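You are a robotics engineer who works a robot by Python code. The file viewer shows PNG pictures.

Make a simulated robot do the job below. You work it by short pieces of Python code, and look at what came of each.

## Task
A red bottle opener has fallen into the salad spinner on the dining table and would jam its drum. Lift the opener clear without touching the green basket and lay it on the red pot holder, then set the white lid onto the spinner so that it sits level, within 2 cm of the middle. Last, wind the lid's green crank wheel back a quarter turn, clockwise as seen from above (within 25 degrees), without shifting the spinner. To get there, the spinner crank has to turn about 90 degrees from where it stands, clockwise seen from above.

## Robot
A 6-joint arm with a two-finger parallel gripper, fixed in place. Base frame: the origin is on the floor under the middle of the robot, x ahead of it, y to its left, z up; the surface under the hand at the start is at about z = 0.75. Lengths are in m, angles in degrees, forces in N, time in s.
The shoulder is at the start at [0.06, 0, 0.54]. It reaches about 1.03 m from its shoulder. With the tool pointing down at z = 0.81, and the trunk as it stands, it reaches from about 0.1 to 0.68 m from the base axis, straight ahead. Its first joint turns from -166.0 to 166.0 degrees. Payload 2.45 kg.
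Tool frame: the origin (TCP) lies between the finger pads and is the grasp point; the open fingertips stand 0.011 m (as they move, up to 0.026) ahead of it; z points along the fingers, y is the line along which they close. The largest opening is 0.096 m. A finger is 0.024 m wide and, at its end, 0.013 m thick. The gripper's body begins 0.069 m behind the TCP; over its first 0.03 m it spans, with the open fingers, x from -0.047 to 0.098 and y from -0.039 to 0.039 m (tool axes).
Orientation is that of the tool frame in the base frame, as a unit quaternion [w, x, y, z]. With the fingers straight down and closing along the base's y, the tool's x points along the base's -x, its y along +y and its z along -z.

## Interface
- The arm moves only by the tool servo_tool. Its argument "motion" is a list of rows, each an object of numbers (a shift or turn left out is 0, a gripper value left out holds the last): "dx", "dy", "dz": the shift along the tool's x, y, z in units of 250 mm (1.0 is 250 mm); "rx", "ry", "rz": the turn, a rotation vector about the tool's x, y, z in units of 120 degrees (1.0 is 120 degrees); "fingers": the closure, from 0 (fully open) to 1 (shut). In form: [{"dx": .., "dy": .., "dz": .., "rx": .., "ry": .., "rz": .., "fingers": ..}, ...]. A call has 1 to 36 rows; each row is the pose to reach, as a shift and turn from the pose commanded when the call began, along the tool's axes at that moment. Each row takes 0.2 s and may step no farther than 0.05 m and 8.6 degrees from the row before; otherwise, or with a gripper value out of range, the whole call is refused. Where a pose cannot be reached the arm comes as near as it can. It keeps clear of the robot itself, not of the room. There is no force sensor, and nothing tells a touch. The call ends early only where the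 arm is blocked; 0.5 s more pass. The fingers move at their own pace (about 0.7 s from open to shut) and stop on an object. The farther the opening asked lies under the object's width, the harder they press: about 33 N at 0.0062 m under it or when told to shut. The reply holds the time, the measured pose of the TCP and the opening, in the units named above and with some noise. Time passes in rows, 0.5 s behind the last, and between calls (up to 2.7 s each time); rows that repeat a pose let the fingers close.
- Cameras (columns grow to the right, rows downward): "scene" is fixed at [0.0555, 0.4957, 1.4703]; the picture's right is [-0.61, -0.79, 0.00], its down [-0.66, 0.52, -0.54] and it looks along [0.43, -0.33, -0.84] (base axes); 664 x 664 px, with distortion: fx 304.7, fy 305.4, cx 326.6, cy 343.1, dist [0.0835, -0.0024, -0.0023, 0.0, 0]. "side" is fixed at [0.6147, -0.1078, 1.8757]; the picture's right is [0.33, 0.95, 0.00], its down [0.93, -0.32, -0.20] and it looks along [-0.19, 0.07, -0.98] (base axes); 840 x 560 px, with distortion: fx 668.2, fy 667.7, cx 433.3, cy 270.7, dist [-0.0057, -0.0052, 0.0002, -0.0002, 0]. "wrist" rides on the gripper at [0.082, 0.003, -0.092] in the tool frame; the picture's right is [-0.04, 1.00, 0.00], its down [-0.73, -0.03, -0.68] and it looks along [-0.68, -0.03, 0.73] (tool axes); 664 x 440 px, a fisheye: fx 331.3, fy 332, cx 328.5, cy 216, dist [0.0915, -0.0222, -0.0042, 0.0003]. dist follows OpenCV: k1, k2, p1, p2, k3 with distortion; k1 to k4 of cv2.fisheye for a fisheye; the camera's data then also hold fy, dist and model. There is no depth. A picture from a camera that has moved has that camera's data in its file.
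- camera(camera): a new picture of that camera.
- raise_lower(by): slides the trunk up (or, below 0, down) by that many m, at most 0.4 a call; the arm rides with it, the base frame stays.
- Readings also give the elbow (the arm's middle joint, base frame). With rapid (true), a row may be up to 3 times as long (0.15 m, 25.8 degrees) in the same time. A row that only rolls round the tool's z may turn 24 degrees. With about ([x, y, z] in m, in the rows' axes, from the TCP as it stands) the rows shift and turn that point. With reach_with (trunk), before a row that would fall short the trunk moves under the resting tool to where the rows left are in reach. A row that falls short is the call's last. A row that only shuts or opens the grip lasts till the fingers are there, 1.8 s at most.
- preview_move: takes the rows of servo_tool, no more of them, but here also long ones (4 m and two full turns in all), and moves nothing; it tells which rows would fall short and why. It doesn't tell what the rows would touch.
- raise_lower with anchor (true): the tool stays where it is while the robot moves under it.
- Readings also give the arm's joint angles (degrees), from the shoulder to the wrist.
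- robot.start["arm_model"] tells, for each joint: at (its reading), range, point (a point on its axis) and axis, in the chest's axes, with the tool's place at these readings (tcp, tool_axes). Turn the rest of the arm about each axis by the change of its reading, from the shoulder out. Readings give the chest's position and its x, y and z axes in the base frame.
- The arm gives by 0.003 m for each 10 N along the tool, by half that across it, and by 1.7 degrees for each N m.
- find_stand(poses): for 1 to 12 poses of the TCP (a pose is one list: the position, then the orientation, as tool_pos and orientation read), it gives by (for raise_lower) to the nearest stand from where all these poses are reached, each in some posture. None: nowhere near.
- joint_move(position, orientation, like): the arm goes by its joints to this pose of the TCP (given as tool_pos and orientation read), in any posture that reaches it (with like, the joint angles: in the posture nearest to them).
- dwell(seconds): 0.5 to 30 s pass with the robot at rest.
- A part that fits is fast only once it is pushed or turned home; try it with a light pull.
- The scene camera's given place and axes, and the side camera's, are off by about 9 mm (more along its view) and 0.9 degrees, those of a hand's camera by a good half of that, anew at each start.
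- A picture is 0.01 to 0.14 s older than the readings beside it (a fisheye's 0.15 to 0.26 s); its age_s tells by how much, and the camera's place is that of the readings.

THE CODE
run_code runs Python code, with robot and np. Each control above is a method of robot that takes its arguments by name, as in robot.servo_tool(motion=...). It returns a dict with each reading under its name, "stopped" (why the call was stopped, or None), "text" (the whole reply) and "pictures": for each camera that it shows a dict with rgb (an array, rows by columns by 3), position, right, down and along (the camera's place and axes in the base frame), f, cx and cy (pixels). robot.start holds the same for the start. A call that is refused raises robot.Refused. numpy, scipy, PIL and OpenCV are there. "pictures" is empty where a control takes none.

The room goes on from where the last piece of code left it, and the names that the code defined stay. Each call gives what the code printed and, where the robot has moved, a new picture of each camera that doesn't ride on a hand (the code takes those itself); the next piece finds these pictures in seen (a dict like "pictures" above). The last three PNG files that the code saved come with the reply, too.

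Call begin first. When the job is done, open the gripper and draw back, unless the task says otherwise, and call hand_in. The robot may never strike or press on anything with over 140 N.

Request:
begin()

```text
The code runs in /workdir/runs/start0.
clock: 0.0
tool_pos: [0.6214, 0.0282, 0.8478]
orientation: [-0.001, 0.0, 1.0, 0.0]
gripper_width: 0.0961
joint angles: [-2.9, 25.8, 0.0, 43.7, 0.0, 110.5, 2.9]
elbow: [0.2765, 0.0115, 0.8973]
trunk travel left (down, up): [-0.075, 0.075]
chest position: [0.0004, 0.0005, 0.5384]
chest axes: [[1.0, 0.0, -0.0001], [0.0, 1.0, -0.0001], [0.0001, 0.0001, 1.0]]
at 0 s; pictures: scene, side
```

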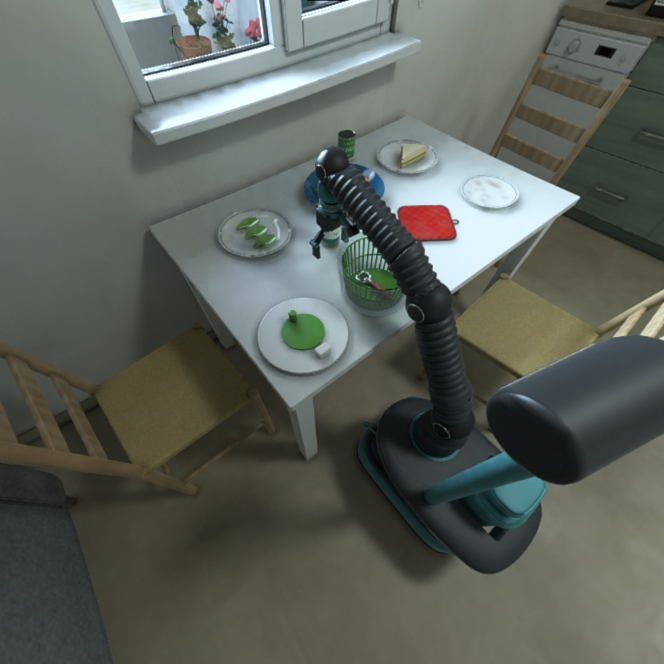

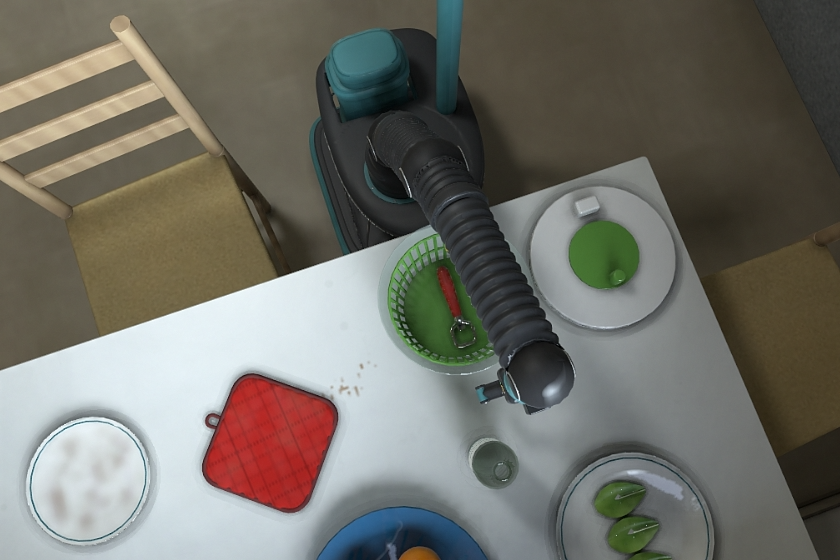

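```python
import numpy as np, cv2
from PIL import Image
print(robot.start.keys())
for k,v in robot.start.items():
    if k!='pictures': print(k, v)
for k,p in robot.start['pictures'].items():
    print(k,{a:b for a,b in p.items() if a!='rgb'})
r=robot.camera(camera='wrist')
print({a:b for a,b in r['pictures']['wrist'].items() if a!='rgb'})
print(r['text'])
Image.fromarray(r['pictures']['wrist']['rgb']).resize((1328,880),Image.LANCZOS).save('w.png')
s=robot.start['pictures']['side']['rgb']
Image.fromarray(s[150:420,360:700]).resize((1360,1080),Image.LANCZOS).save('s.png')
s=robot.start['pictures']['scene']['rgb']
Image.fromarray(s[190:400,230:470]).resize((1200,1050),Image.LANCZOS).save('c.png')
```

```text
dict_keys(['stopped', 'text', 'clock', 'tool_pos', 'orientation', 'gripper_width', 'joint angles', 'elbow', 'trunk travel left (down, up)', 'chest position', 'chest axes', 'pictures', 'arm_model'])
stopped None
text clock: 0.0
tool_pos: [0.6214, 0.0282, 0.8478]
orientation: [-0.001, 0.0, 1.0, 0.0]
gripper_width: 0.0961
joint angles: [-2.9, 25.8, 0.0, 43.7, 0.0, 110.5, 2.9]
elbow: [0.2765, 0.0115, 0.8973]
trunk travel left (down, up): [-0.075, 0.075]
chest position: [0.0004, 0.0005, 0.5384]
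chest axes: [[1.0, 0.0, -0.0001], [0.0, 1.0, -0.0001], [0.0001, 0.0001, 1.0]]
clock 0.0
tool_pos [0.6214, 0.0282, 0.8478]
orientation [-0.001, 0.0, 1.0, 0.0]
gripper_width 0.0961
joint angles [-2.9, 25.8, 0.0, 43.7, 0.0, 110.5, 2.9]
elbow [0.2765, 0.0115, 0.8973]
trunk travel left (down, up) [-0.075, 0.075]
chest position [0.0004, 0.0005, 0.5384]
chest axes [[1.0, 0.0, -0.0001], [0.0, 1.0, -0.0001], [0.0001, 0.0001, 1.0]]
arm_model {'at': [-2.93, 25.8, 0.0, 43.66, 0.0, 110.54, 2.93], 'range': [[-164.0, 164.0], [-84.0, 118.0], [0.0, 0.0], [2.0, 147.0], [-164.0, 164.0], [-115.0, 115.0], [-172.0, 172.0]], 'point': [[0.06, 0.0, -0.1749], [0.0599, -0.0001, 0.0001], [0.1142, 0.0027, 0.1124], [0.2767, 0.011, 0.3572], [0.3776, 0.0162, 0.4378], [0.6218, 0.0287, 0.5295], [0.6218, 0.0287, 0.4595]], 'axis': [[0.0001, 0.0001, -1.0], [-0.0512, 0.9987, 0.0001], [0.0, 0.0, 0.0], [-0.0512, 0.9987, 0.0001], [0.9352, 0.0479, 0.351], [-0.0512, 0.9987, 0.0], [0.0001, 0.0, -1.0]], 'slides': [False, False, False, False, False, False, False], 'tcp': [0.6218, 0.0287, 0.3079], 'tool_axes': [[-1.0, -0.0001, -0.0001], [-0.0001, 1.0, 0.0], [0.0001, 0.0, -1.0]]}
scene {'position': array([0.0555, 0.4957, 1.4703]), 'right': array([-0.6138, -0.7895,  0.    ]), 'down': array([-0.6629,  0.5153, -0.5432]), 'along': array([ 0.4288, -0.3334, -0.8396]), 'f': 304.7, 'cx': 326.6, 'cy': 343.1, 'fy': 305.4, 'dist': array([ 0.0835, -0.0024, -0.0023,  0.    ,  0.    ]), 'model': 'radial', 'age_s': 0.117}
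wrist {'position': array([0.5412, 0.0326, 0.9408]), 'right': array([0.0398, 0.9992, 0.0011]), 'down': array([ 0.7338, -0.0299,  0.6786]), 'along': array([ 0.6782, -0.0263, -0.7344]), 'f': 331.3, 'cx': 328.5, 'cy': 216.0, 'fy': 332.0, 'dist': array([ 0.0915, -0.0222, -0.0042,  0.0003]), 'model': 'fisheye', 'age_s': 0.18}
side {'position': array([ 0.6147, -0.1078,  1.8757]), 'right': array([0.325 , 0.9457, 0.    ]), 'down': array([ 0.9258, -0.3181, -0.2044]), 'along': array([-0.1933,  0.0664, -0.9789]), 'f': 668.2, 'cx': 433.3, 'cy': 270.7, 'fy': 667.7, 'dist': array([-0.0057, -0.0052,  0.0002, -0.0002,  0.    ]), 'model': 'radial', 'age_s': 0.088}
{'position': array([0.5412, 0.0326, 0.9408]), 'right': array([0.0398, 0.9992, 0.0011]), 'down': array([ 0.7338, -0.0299,  0.6786]), 'along': array([ 0.6782, -0.0263, -0.7344]), 'f': 331.3, 'cx': 328.5, 'cy': 216.0, 'fy': 332.0, 'dist': array([ 0.0915, -0.0222, -0.0042,  0.0003]), 'model': 'fisheye', 'age_s': 0.18}
taken
at 0 s; pictures: w.png, s.png, c.png
```

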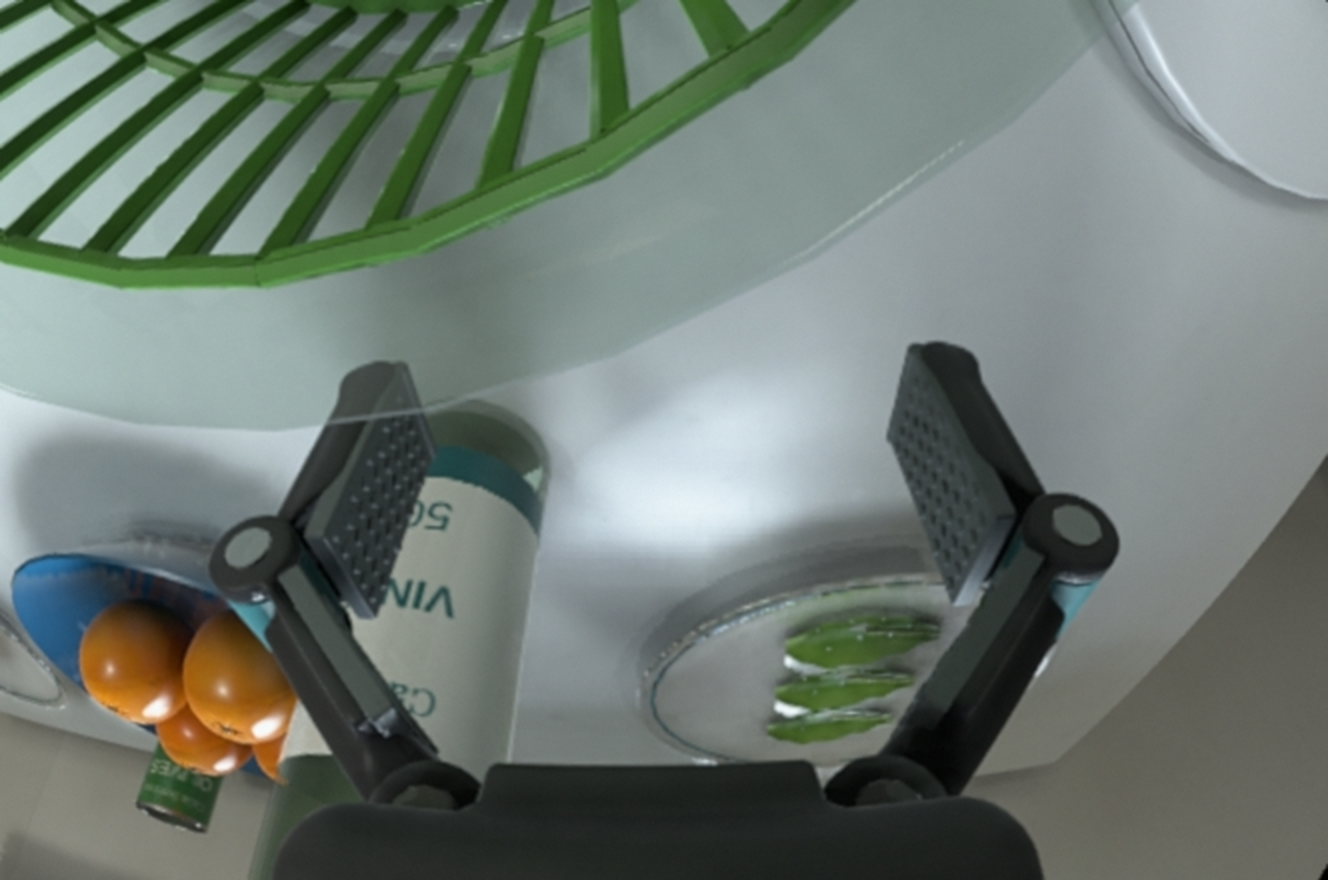

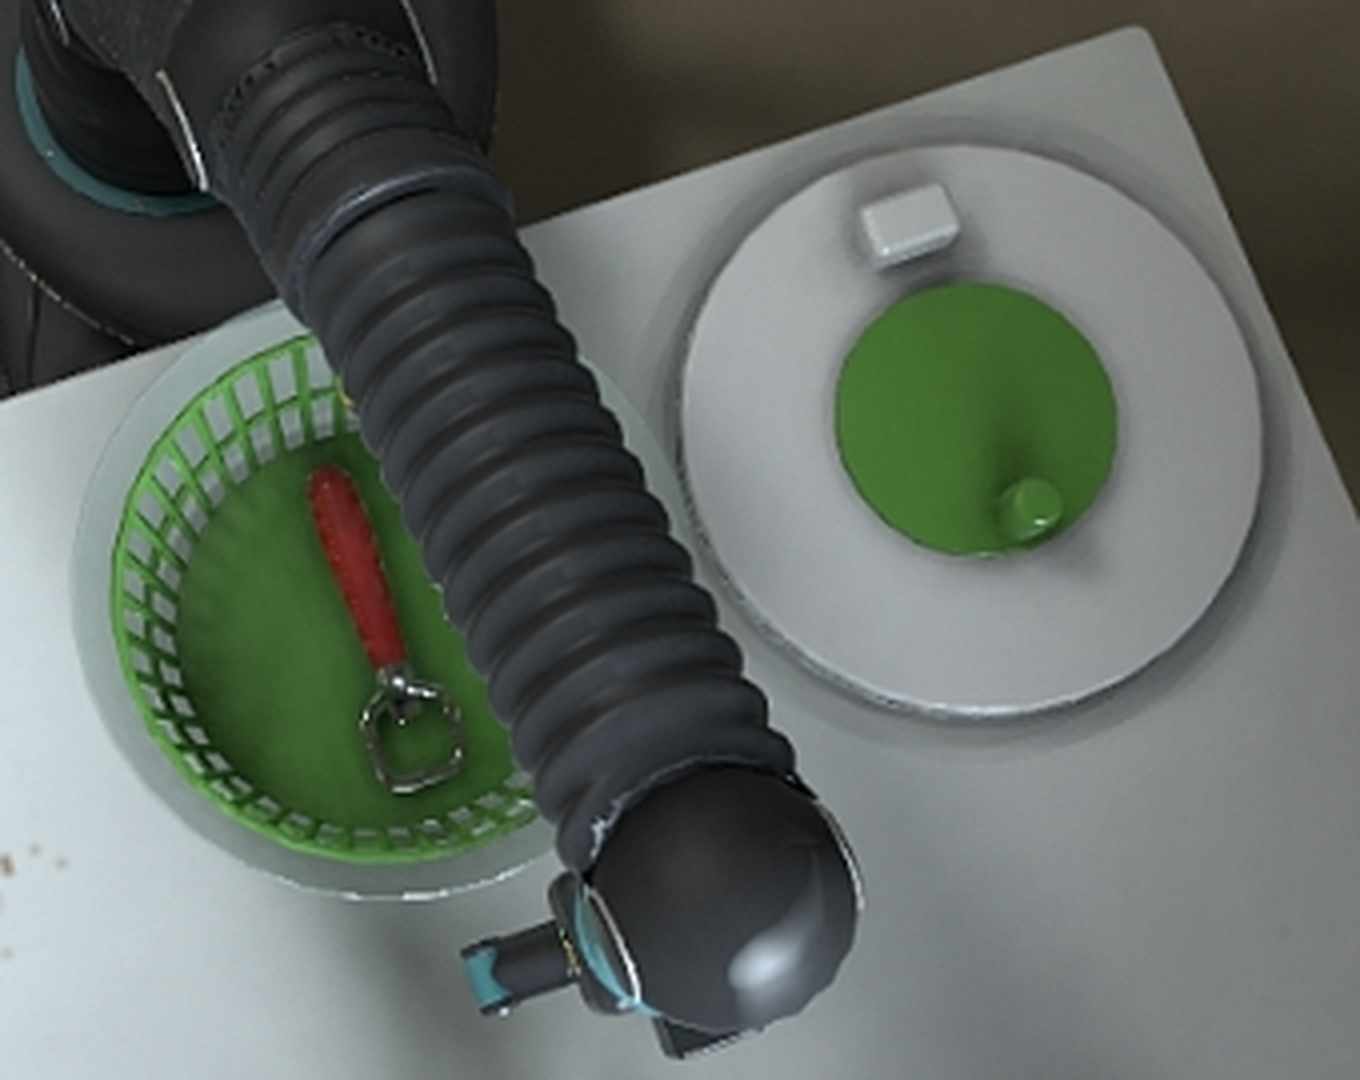

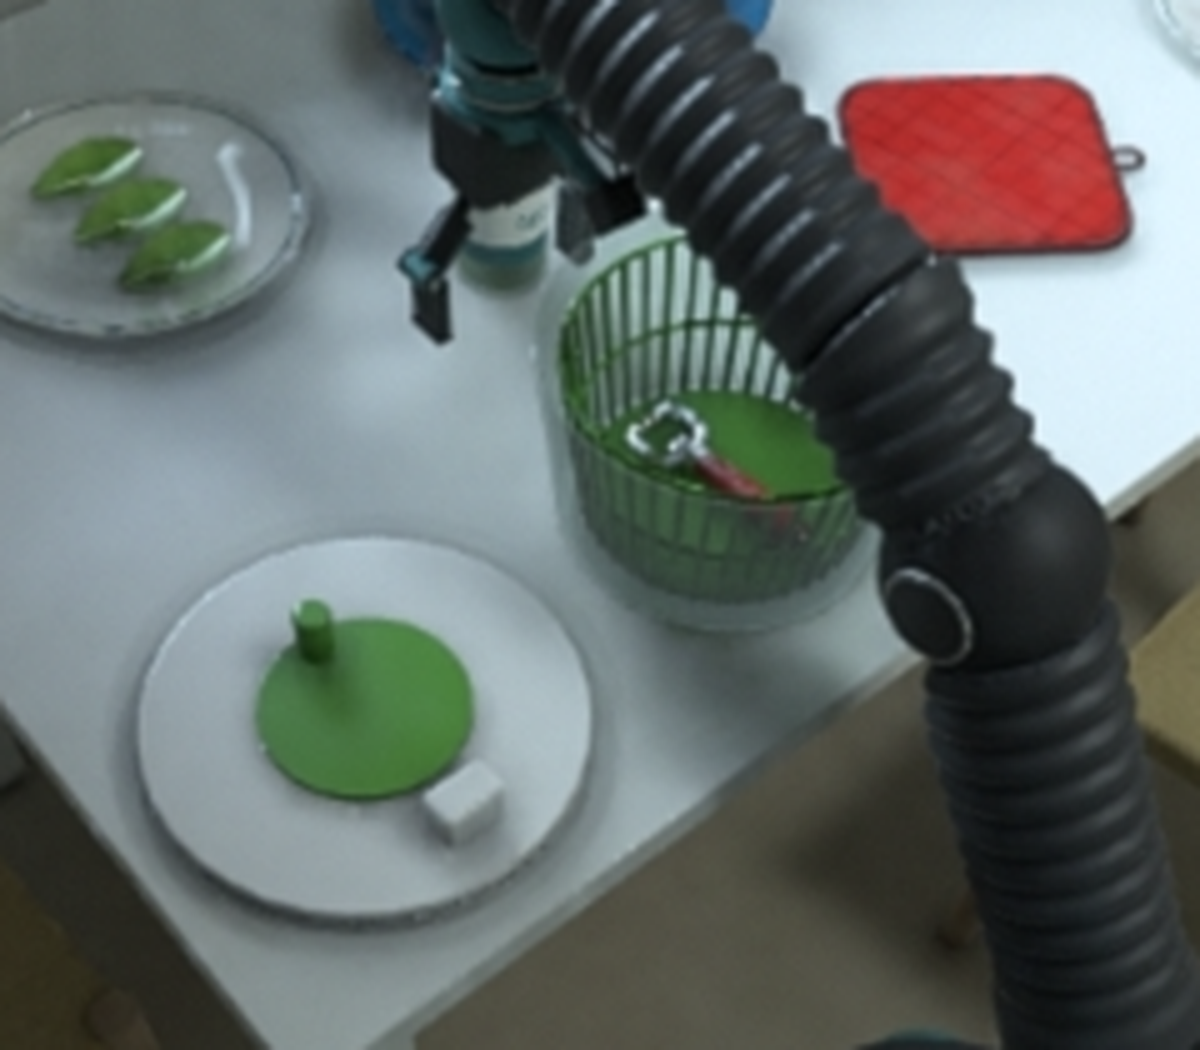

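```python
from scipy.spatial.transform import Rotation as Rot
from scipy.optimize import least_squares
def Kmat(p): return np.array([[p['f'],0,p['cx']],[0,p['fy'],p['cy']],[0,0,1.]])
def Rc(p):
    M=np.array([p['right'],p['down'],p['along']],float)
    U,S,Vt=np.linalg.svd(M); return U@Vt
def ray(p,uv):
    uv=np.array(uv,float).reshape(-1,1,2)
    if p['model']=='fisheye': n=cv2.fisheye.undistortPoints(uv,Kmat(p),np.array(p['dist'],float))
    else: n=cv2.undistortPointsIter(uv,Kmat(p),np.array(p['dist'],float),None,None,(3,100,1e-9))
    n=n.reshape(-1,2); d=np.c_[n,np.ones(len(n))]@Rc(p)
    return d/np.linalg.norm(d,axis=1)[:,None]
def onz(p,uv,z):
    d=ray(p,uv); o=np.array(p['position']); t=(z-o[2])/d[:,2]; return (o+d*t[:,None]).squeeze()
def proj(p,X):
    X=np.array(X,float).reshape(-1,3); c=(X-np.array(p['position']))@Rc(p).T
    if p['model']=='fisheye':
        r=np.hypot(c[:,0],c[:,1]); th=np.arctan2(r,c[:,2]); k=p['dist']
        td=th*(1+k[0]*th**2+k[1]*th**4+k[2]*th**6+k[3]*th**8); s=td/np.maximum(r,1e-12)
        return np.c_[p['f']*s*c[:,0]+p['cx'],p['fy']*s*c[:,1]+p['cy']].squeeze()
    uv,_=cv2.projectPoints(c,np.zeros(3),np.zeros(3),Kmat(p),np.array(p['dist'],float)); return uv.reshape(-1,2).squeeze()
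def tri(obs):
    A=np.zeros((3,3));b=np.zeros(3)
    for p,uv in obs:
        d=ray(p,uv)[0];P=np.eye(3)-np.outer(d,d);A+=P;b+=P@np.array(p['position'])
    X=np.linalg.solve(A,b); return X,[np.round(proj(p,X)-np.array(uv),1) for p,uv in obs]
def q2R(q): return Rot.from_quat([q[1],q[2],q[3],q[0]]).as_matrix()
def R2q(R):
    q=Rot.from_matrix(R).as_quat(); return [float(q[3]),float(q[0]),float(q[1]),float(q[2])]
def crop(p,box,sc,name,grid=None):
    x0,y0,x1,y1=box
    im=Image.fromarray(p['rgb'][y0:y1,x0:x1]).resize((int((x1-x0)*sc),int((y1-y0)*sc)),Image.BICUBIC); im.save(name); return im
def uncrop(uv,box,sc): return (np.array(uv,float)+0.5)/sc-0.5+np.array(box[:2])
np.set_printoptions(precision=4,suppress=True,linewidth=150)
S0=robot.start['pictures']['side'];C0=robot.start['pictures']['scene'];W0=r['pictures']['wrist']
bs=(360,150);bc=(230,190)
for n,a,b in [('knob',(1037,503),(312,612)),('button',(910,222),(463,790)),('wheel',(976,418),(365,707)),('lid',(973,428),(365,725)),('opener neck',(392,672),(700,457)),('opener head',(425,785),(648,420))]:
    print(n,tri([(S0,uncrop(a,bs,4)),(C0,uncrop(b,bc,5))]))
print('table corner',tri([(S0,(646,157)),(C0,(291,406))]))
print('pot loop',tri([(S0,(213,421)),(C0,uncrop((1127,158),bc,5))]))
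print('pot',onz(S0,(270,442),0.755))
print('bottle',onz(S0,(490,460),0.75),onz(S0,(505,469),1.0))
```

```text
knob (array([0.5154, 0.2478, 0.8255]), [array([4. , 1.3]), array([2.4, 0.4])])
button (array([0.3853, 0.247 , 0.8094]), [array([2.9, 1.2]), array([2. , 0.3])])
wheel (array([0.4698, 0.2489, 0.7895]), [array([3.5, 1.3]), array([2.2, 0.3])])
lid (array([0.4706, 0.2507, 0.7731]), [array([3. , 1.1]), array([1.9, 0.3])])
opener neck (array([ 0.4928, -0.0177,  0.7932]), [array([3.7, 2. ]), array([2.3, 0.2])])
opener head (array([ 0.5404, -0.0192,  0.7858]), [array([4.1, 2.1]), array([2.4, 0.2])])
table corner (array([0.3245, 0.3925, 0.7619]), [array([1.7, 0.5]), array([1.2, 0.2])])
pot loop (array([ 0.5225, -0.4402,  0.7876]), [array([3.6, 2.4]), array([ 2.2, -0.2])])
pot [ 0.5765 -0.3756  0.755 ]
bottle [ 0.7199 -0.0465  0.75  ] [ 0.713  -0.0459  1.    ]
at 0 s; pictures: none, as the robot has not moved
```

```python
r=robot.raise_lower(by=0.075)
print(r['text'])
pics=[]
def wr(name=None,sc=2):
    p=robot.camera(camera='wrist')
    w=p['pictures']['wrist']; w['tool_pos']=p.get('tool_pos'); w['orientation']=p.get('orientation')
    pics.append(w)
    if name: Image.fromarray(w['rgb']).resize((664*sc,440*sc),Image.BICUBIC).save(name)
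    return w
w=wr('w.png'); print({a:b for a,b in w.items() if a!='rgb'})
```

```text
clock: 1.5
tool_pos: [0.6228, 0.0297, 0.9216]
orientation: [-0.001, 0.0, 1.0, 0.0]
gripper_width: 0.0961
joint angles: [-3.0, 25.8, 0.0, 43.7, 0.0, 110.5, 2.9]
elbow: [0.2777, 0.0117, 0.9729]
trunk travel left (down, up): [-0.15, 0.0]
chest position: [-0.0006, 0.0008, 0.6154]
chest axes: [[1.0, 0.0, -0.0001], [0.0, 1.0, -0.0001], [0.0001, 0.0001, 1.0]]
{'position': array([0.5405, 0.0337, 1.015 ]), 'right': array([ 0.0395,  0.9992, -0.0014]), 'down': array([ 0.7343, -0.0281,  0.6782]), 'along': array([ 0.6777, -0.0278, -0.7349]), 'f': 331.3, 'cx': 328.5, 'cy': 216.0, 'fy': 332.0, 'dist': array([ 0.0915, -0.0222, -0.0042,  0.0003]), 'model': 'fisheye', 'age_s': 0.198, 'tool_pos': None, 'orientation': None}
at 1 s; pictures: scene, side, w.png
```

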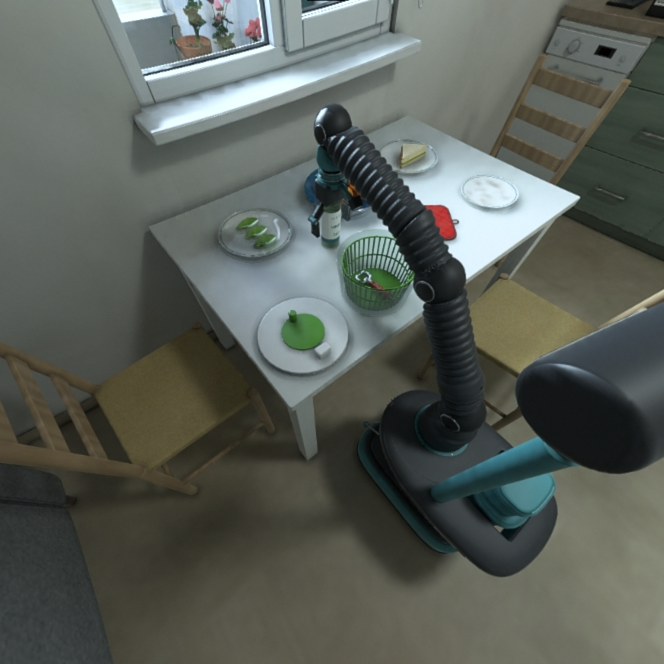

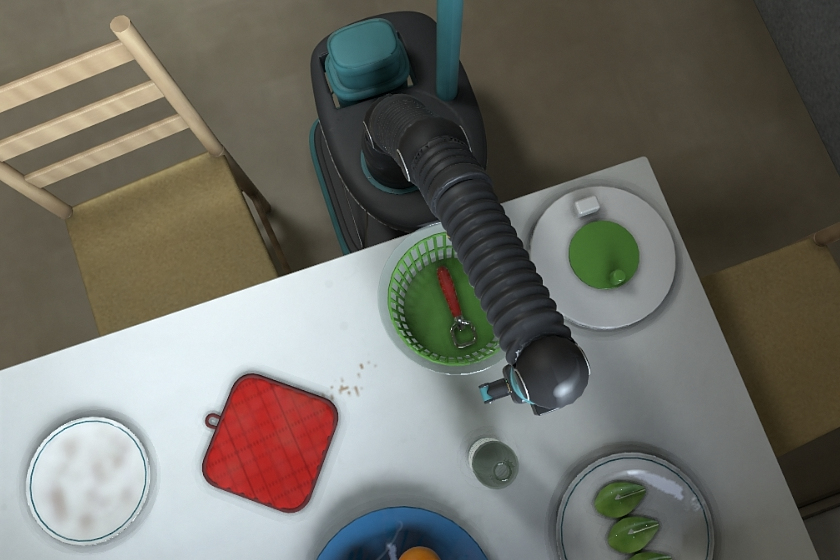

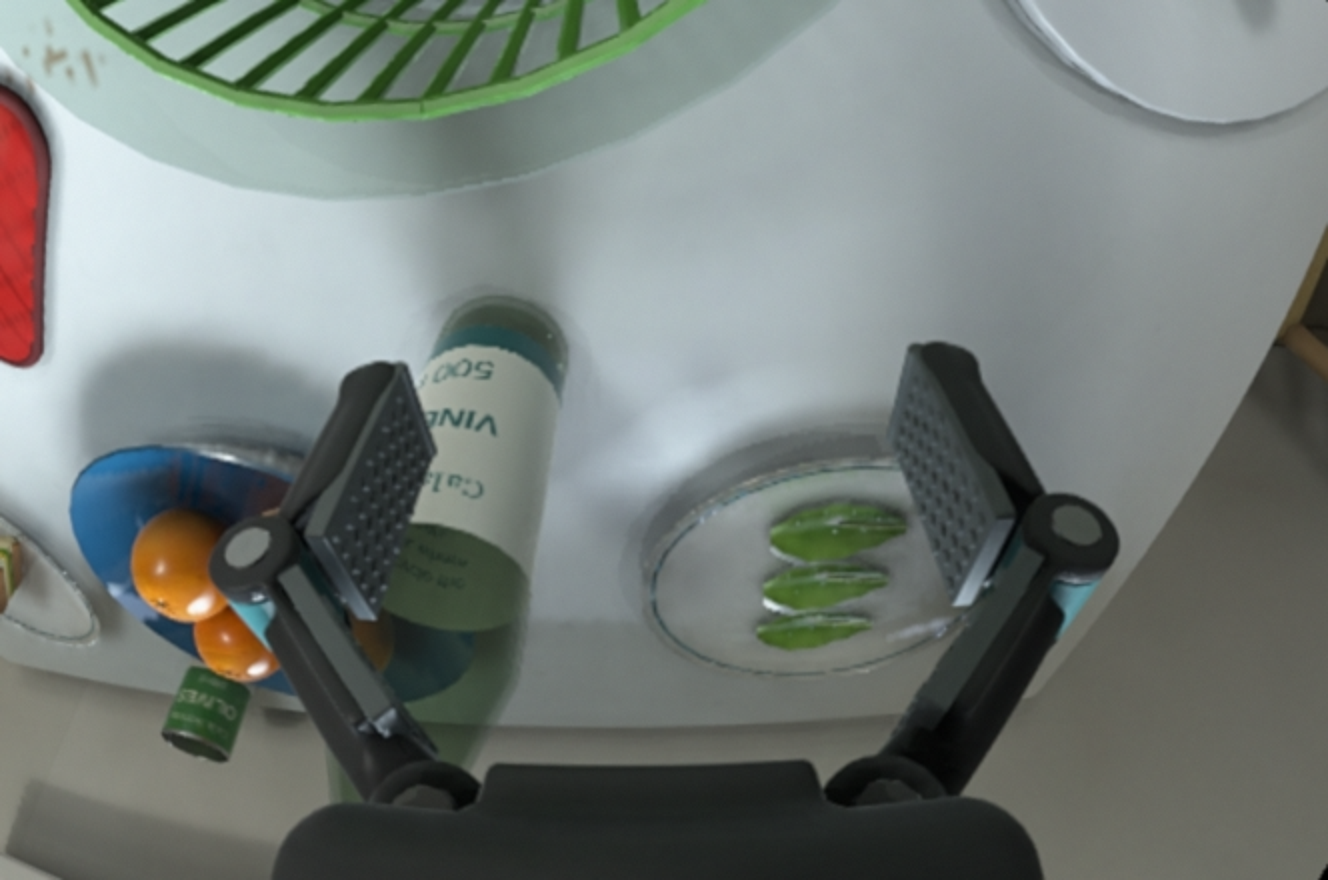

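```python
W1=w
u2=lambda uv:(np.array(uv,float)+.5)/2-.5
print(tri([(W0,u2((260,278))),(W1,u2((422,108)))]))
print(tri([(W0,u2((603,162))),(W1,u2((640,42)))]))
cmdP=np.array([0.6218,0.0287,0.9225]); cmdR=np.diag([-1.,1,-1]); grip=0.0
def Rdown(yaw,tilt=0,tdir=0):
    # yaw: rotation about base z from the start orientation; tilt: fingers swing toward heading tdir
    R=Rot.from_euler('z',yaw,degrees=True).as_matrix()@np.diag([-1.,1,-1])
    ax=np.array([np.sin(np.radians(tdir)),-np.cos(np.radians(tdir)),0])
    return Rot.from_rotvec(ax*np.radians(tilt)).as_matrix()@R
def rows_for(poses,g=None):
    rows=[]
    for i,(P,R) in enumerate(poses):
        d=cmdR.T@(np.array(P)-cmdP)/0.25; rv=np.degrees(Rot.from_matrix(cmdR.T@R).as_rotvec())/120
        row=dict(dx=float(d[0]),dy=float(d[1]),dz=float(d[2]),rx=float(rv[0]),ry=float(rv[1]),rz=float(rv[2]))
        if g is not None: row['fingers']=float(g)
        rows.append(row)
    return rows
def interp(P0,R0,P,R,step,astep,ease=True):
    P=np.array(P,float); rv=Rot.from_matrix(R0.T@R).as_rotvec()
    n=max(1,int(np.ceil(max(np.linalg.norm(P-P0)/step,np.degrees(np.linalg.norm(rv))/astep)*(1.5 if ease else 1))))
    out=[]
    for i in range(1,n+1):
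        s=i/n
        if ease: s=s*s*(3-2*s)
        out.append((P0+(P-P0)*s,R0@Rot.from_rotvec(rv*s).as_matrix()))
    return out
last=None
def run(poses,g=None,verbose=True):
    global cmdP,cmdR,last
    for k in range(0,len(poses),36):
        ch=poses[k:k+36]
        r=robot.servo_tool(motion=rows_for(ch,g)); last=r
        cmdP,cmdR=np.array(ch[-1][0],float),ch[-1][1]
        e=np.array(r['tool_pos'])-cmdP; ea=np.degrees(Rot.from_matrix(q2R(r['orientation'])@cmdR.T).as_rotvec())
        if r['stopped'] or np.linalg.norm(e)>0.006 or np.linalg.norm(ea)>3:
            print('!!',r['text']); print('err',e,ea); raise RuntimeError('off')
    if verbose: print('t',r['clock'],'pos',r['tool_pos'],'err',e,ea.round(2),'w',r['gripper_width'],'q',r['joint angles'],'trunk',r['trunk travel left (down, up)'])
    return r
def go(P,R=None,step=0.03,astep=7,g=None,ease=True,verbose=True):
    if R is None: R=cmdR
    return run(interp(cmdP,cmdR,P,R,step,astep,ease),g,verbose)
def prev(lst):
    r=robot.preview_move(motion=rows_for(lst)); print(r['text'])
prev([((0.55,0.04,0.97),Rdown(0)),((0.45,0.04,0.98),Rdown(0)),((0.33,0.0,0.98),Rdown(0))])
```

```text
(array([ 0.5749, -0.0181,  0.8738]), [array([-0.5, -0.4]), array([0.3, 0.3])])
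(array([0.5637, 0.0279, 0.8788]), [array([7., 2.]), array([-3.5, -1. ])])
every row is in reach
at 1 s; pictures: scene, side
```

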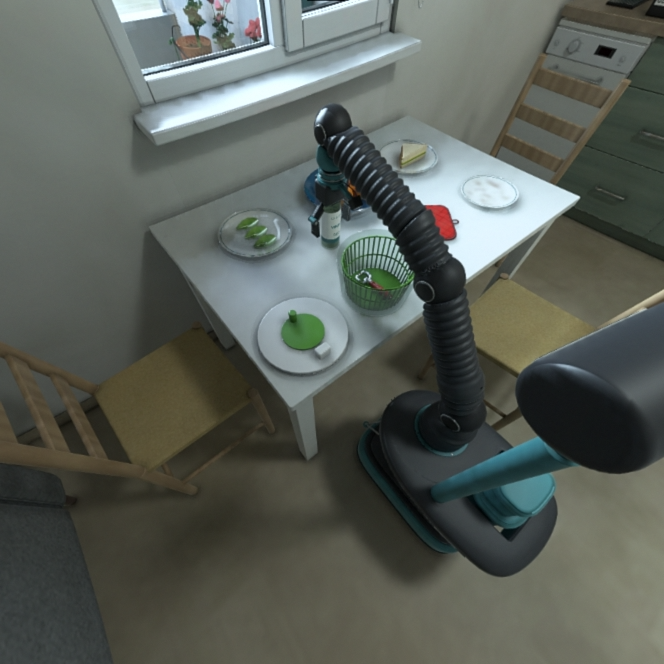

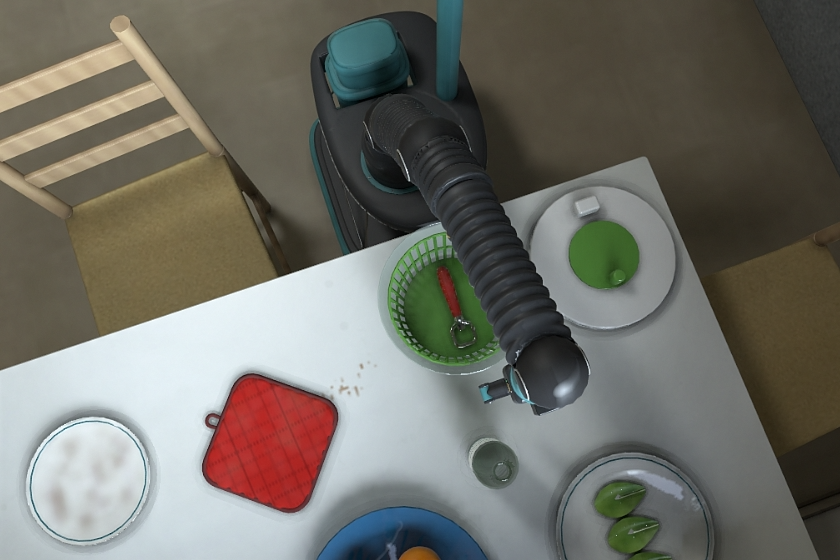

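```python
go((0.56,0.04,0.965))
go((0.45,-0.02,0.98)); robot.dwell(seconds=0.5)
W2=wr('w2.png')
go((0.36,-0.02,0.98)); robot.dwell(seconds=0.5)
W3=wr('w3.png')
```

```text
t 2.7 pos [0.5591, 0.0405, 0.9644] err [-0.0009  0.0005 -0.0006] [0. 0. 0.] w 0.0961 q [-4.6, 17.3, 0.0, 49.9, 0.0, 112.8, 4.5] trunk [-0.15, 0.0]
t 4.3 pos [0.4497, -0.0204, 0.9792] err [-0.0003 -0.0004 -0.0008] [0.11 0.   0.  ] w 0.0961 q [3.0, 0.6, 0.0, 69.2, 0.1, 110.2, -2.9] trunk [-0.15, 0.0]
t 6.3 pos [0.3594, -0.0187, 0.9795] err [-0.0006  0.0013 -0.0005] [0. 0. 0.] w 0.0961 q [3.6, -11.8, 0.0, 81.5, 0.0, 110.2, -3.6] trunk [-0.15, 0.0]
at 7 s; pictures: scene, side, w2.png, w3.png
```

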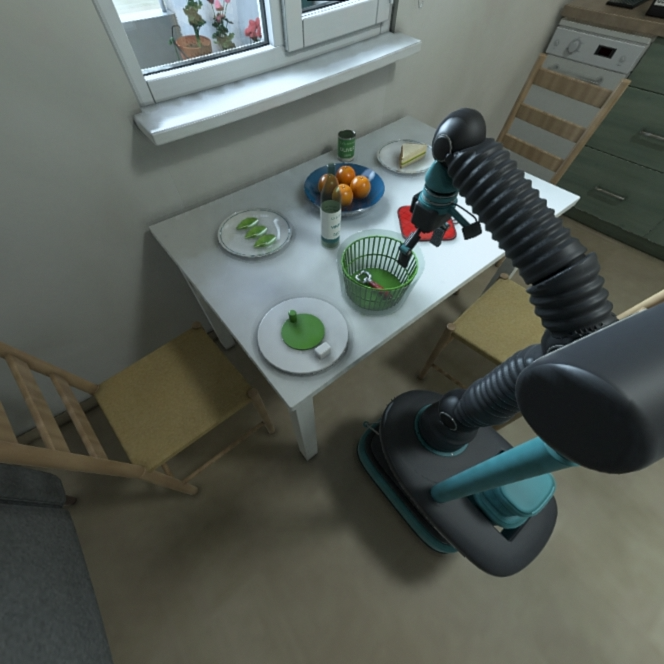

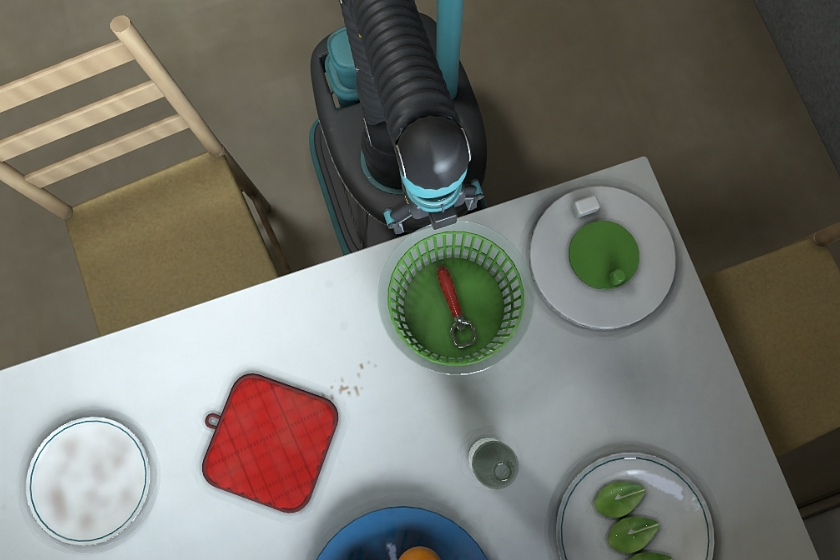

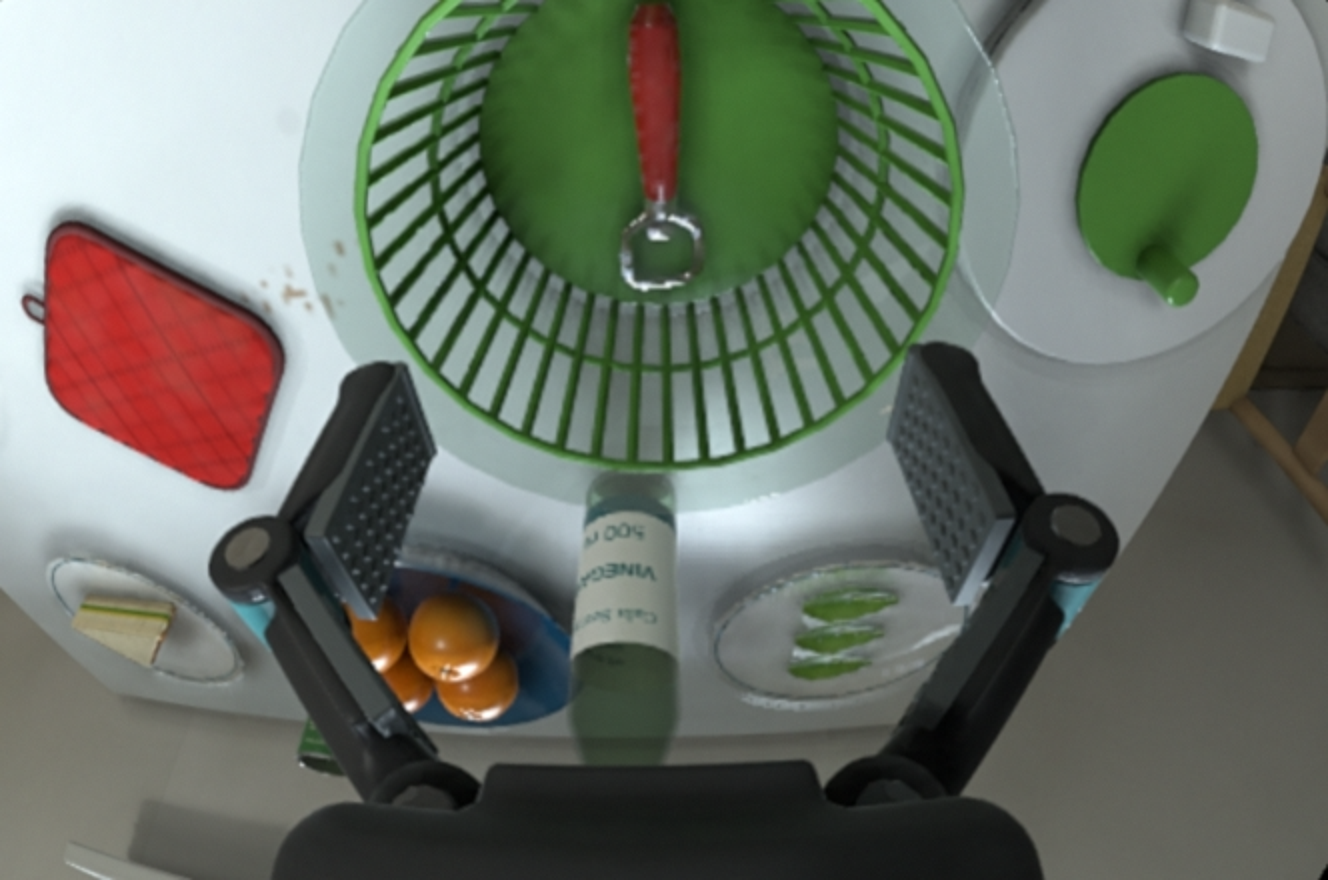

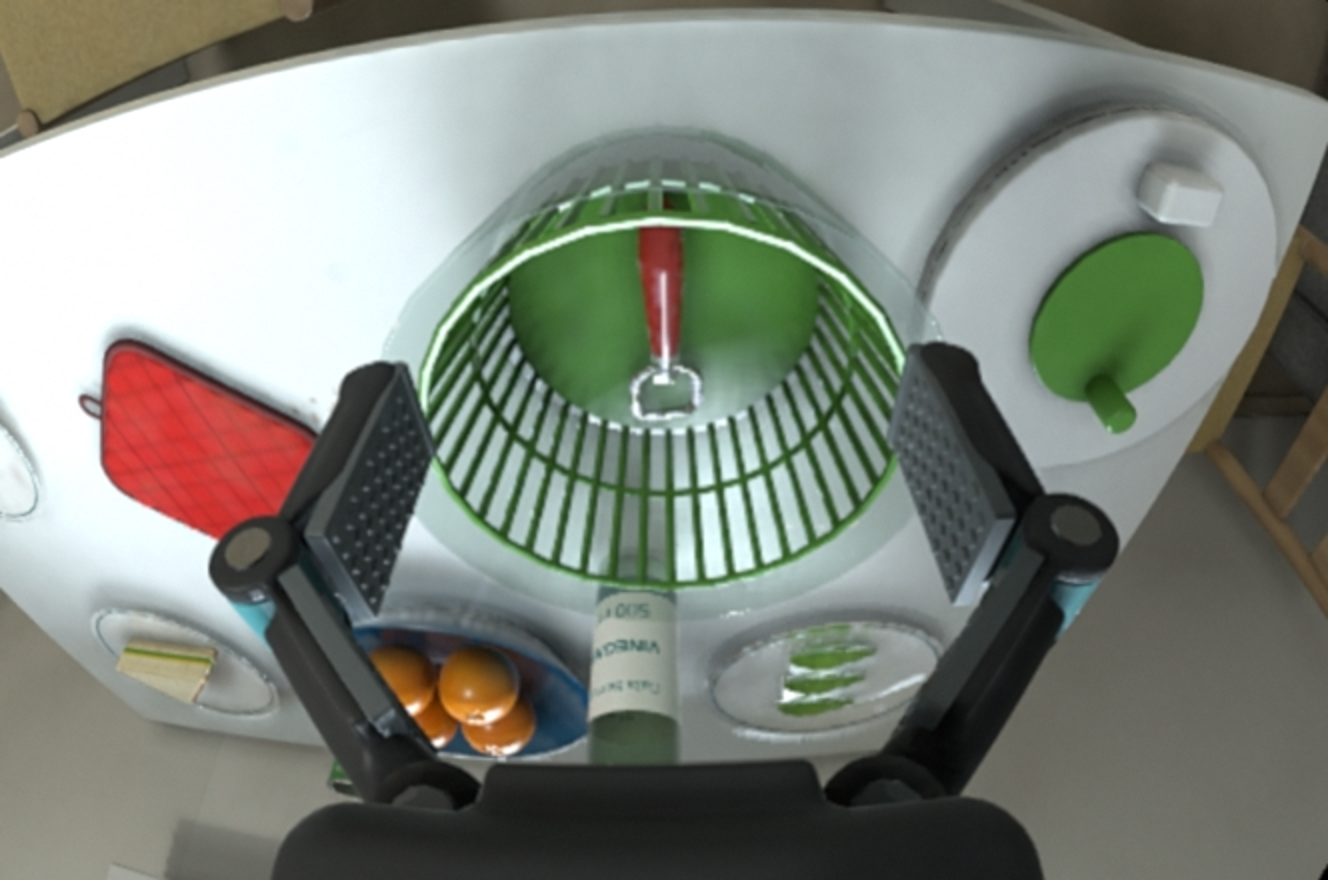

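```python
S1=seen['side'];C1=seen['scene']
for w,P in [(W0,(0.6218,0.0287,0.8475)),(W1,(0.6218,0.0287,0.9225)),(W2,(0.45,-0.02,0.98)),(W3,(0.36,-0.02,0.98))]:
    w['P']=np.array(P);w['R']=Rdown(0)
def wr(name=None,sc=2,wait=True):
    if wait: rr=robot.dwell(seconds=0.5)
    w=robot.camera(camera='wrist')['pictures']['wrist']; w['P']=cmdP.copy(); w['R']=cmdR.copy()
    if wait: w['mP']=np.array(rr['tool_pos']); w['mR']=q2R(rr['orientation'])
    pics.append(w)
    if name: Image.fromarray(w['rgb']).resize((664*sc,440*sc),Image.BICUBIC).save(name)
    return w
go((0.41,0.22,0.96)); W4=wr('w4.png')
go((0.47,0.10,0.98),Rdown(-90)); W5=wr('w5.png')
go((0.50,0.05,0.98),Rdown(-160)); W6=wr('w6.png')
```

```text
t 9.6 pos [0.41, 0.2207, 0.9588] err [ 0.      0.0007 -0.0012] [-0.11  0.11  0.  ] w 0.0961 q [-32.3, 2.6, 0.0, 70.2, -0.1, 107.3, 32.3] trunk [-0.15, 0.0]
t 14.5 pos [0.4699, 0.1004, 0.9793] err [-0.0001  0.0004 -0.0007] [ 0.16  0.   -0.16] w 0.0961 q [-13.6, 5.3, 0.0, 63.6, 0.2, 111.1, 103.8] trunk [-0.15, 0.0]
t 18.6 pos [0.4996, 0.0495, 0.9798] err [-0.0004 -0.0005 -0.0002] [0.11 0.02 0.15] w 0.0961 q [-6.5, 8.7, 0.0, 59.3, 0.1, 112.1, 166.4] trunk [-0.15, 0.0]
at 19 s; pictures: scene, side, w4.png, w5.png, w6.png
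```

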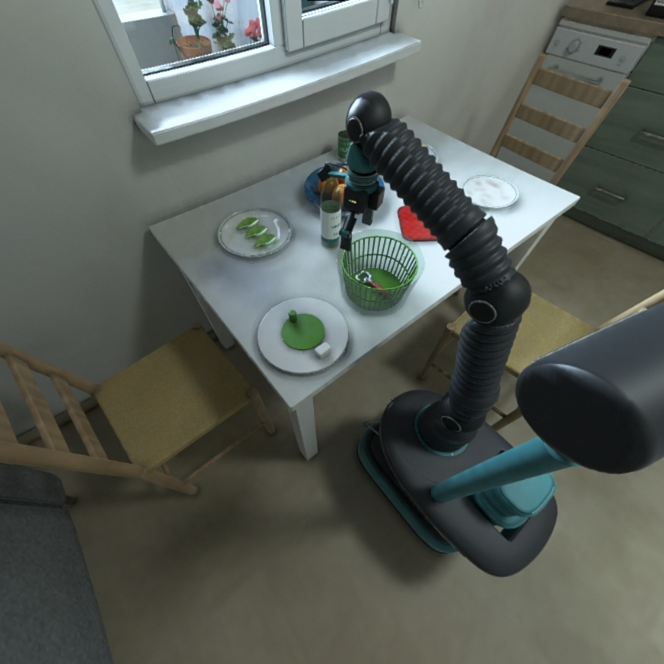

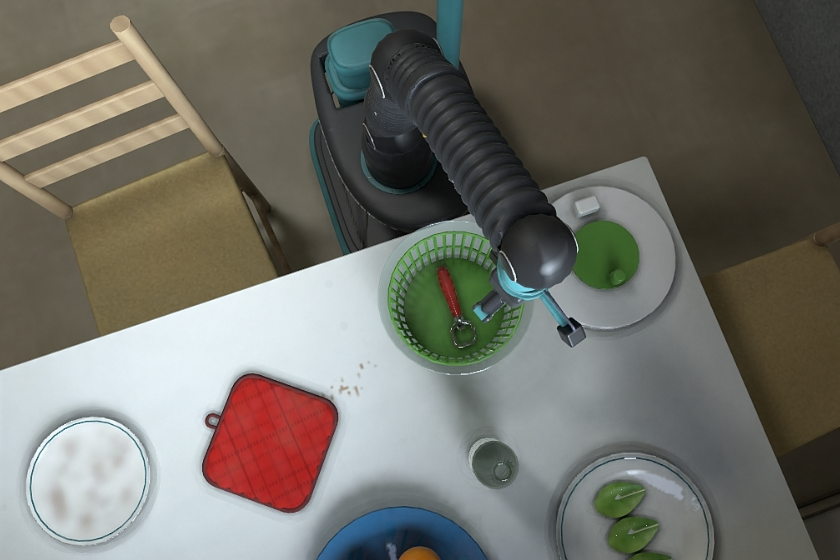

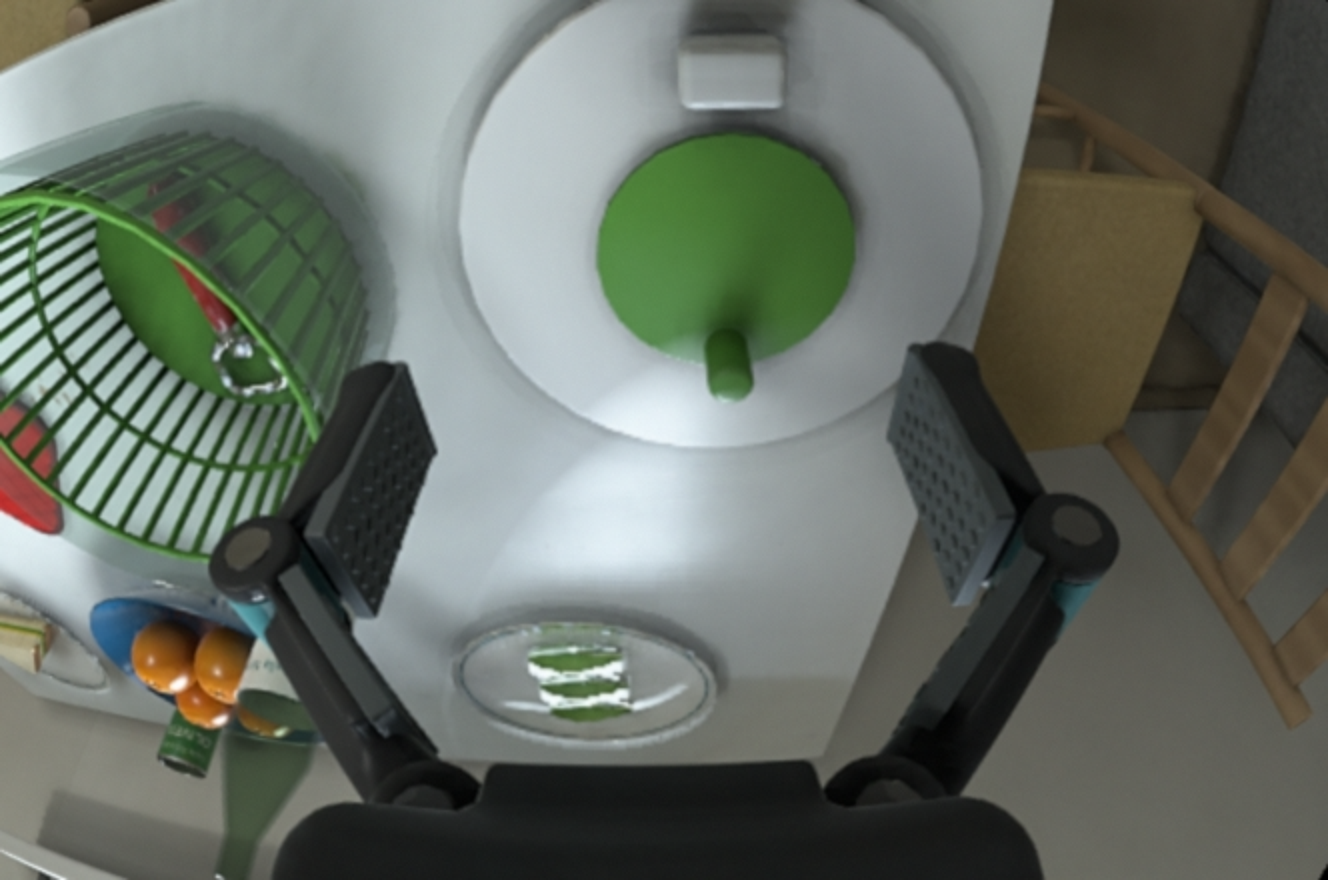

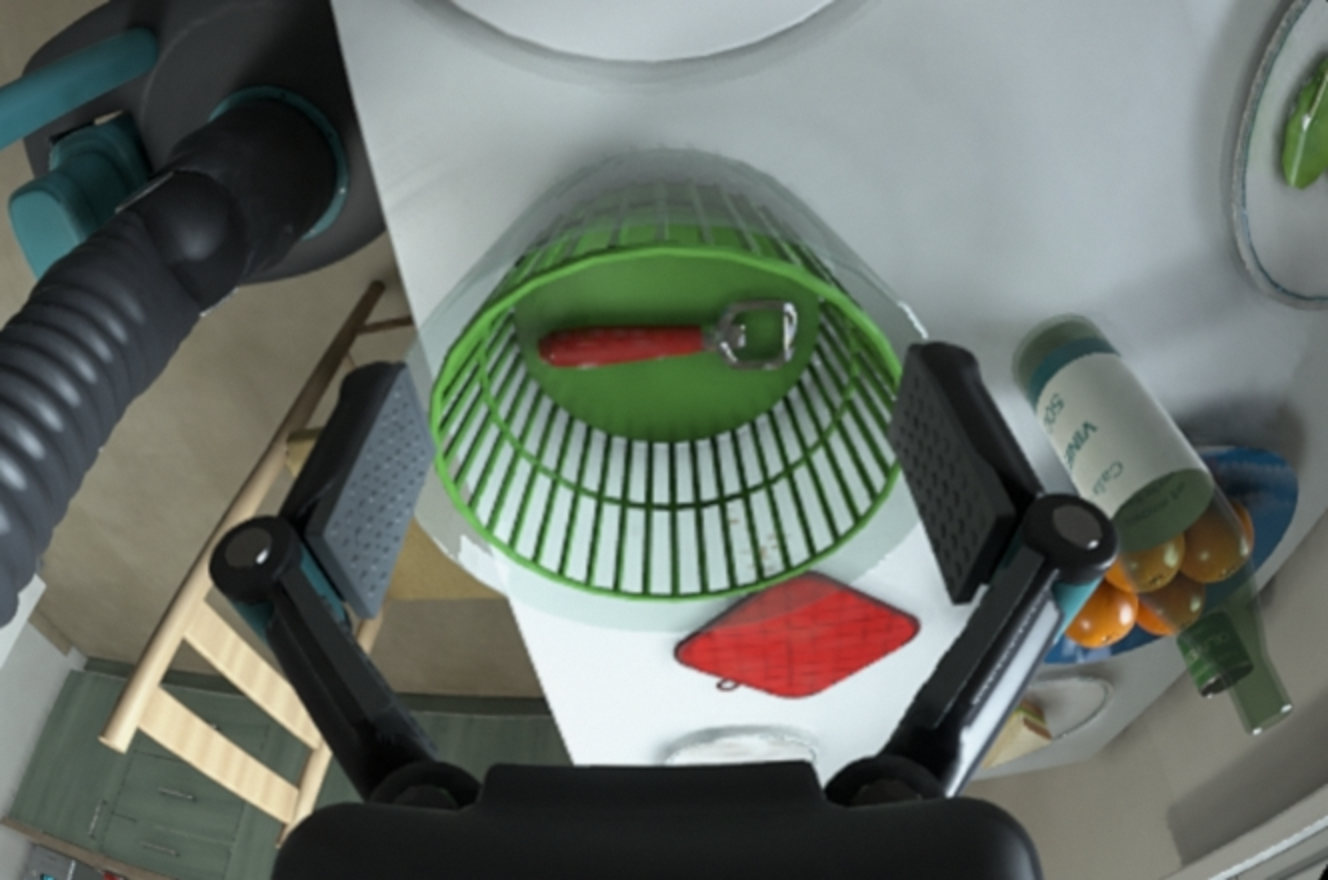

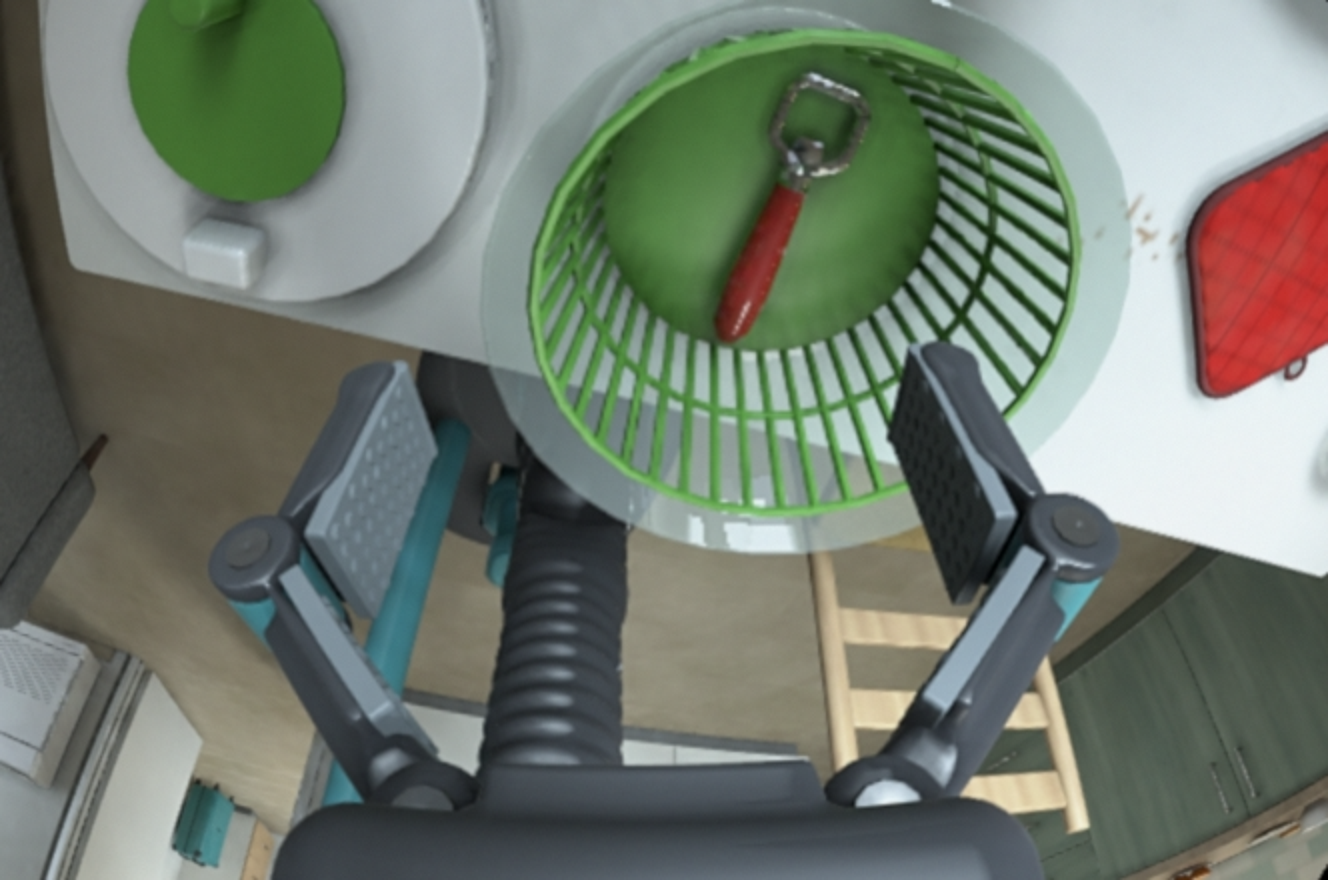

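```python
go((0.52,0.22,0.94),Rdown(-140)); W7=wr('w7.png')
go((0.47,0.31,0.91),Rdown(-90)); W8=wr('w8.png')
go((0.47,0.19,0.95),Rdown(-90));
go((0.47,0.19,0.95),Rdown(80)); W9=wr('w9.png')
```

```text
t 21.2 pos [0.5187, 0.2199, 0.9399] err [-0.0013 -0.0001 -0.0001] [ 0.32  0.12 -0.12] w 0.0961 q [-25.5, 16.6, 0.0, 54.9, 0.2, 108.5, 165.5] trunk [-0.15, 0.0]
t 24.3 pos [0.4711, 0.3101, 0.9095] err [ 0.0011  0.0001 -0.0005] [ 0.08 -0.24 -0.16] w 0.0961 q [-37.2, 15.3, 0.0, 61.6, -0.1, 102.9, 127.3] trunk [-0.15, 0.0]
t 26.6 pos [0.4699, 0.1895, 0.9489] err [-0.0001 -0.0005 -0.0011] [ 0.08 -0.24 -0.16] w 0.0961 q [-24.8, 7.7, 0.0, 65.4, 0.1, 106.7, 115.1] trunk [-0.15, 0.0]
t 34.3 pos [0.4688, 0.1894, 0.9498] err [-0.0012 -0.0006 -0.0002] [-0.25 -0.06 -0.07] w 0.0961 q [-24.9, 7.6, 0.0, 65.7, -0.1, 106.7, -55.0] trunk [-0.15, 0.0]
at 35 s; pictures: scene, side, w7.png, w8.png, w9.png
```

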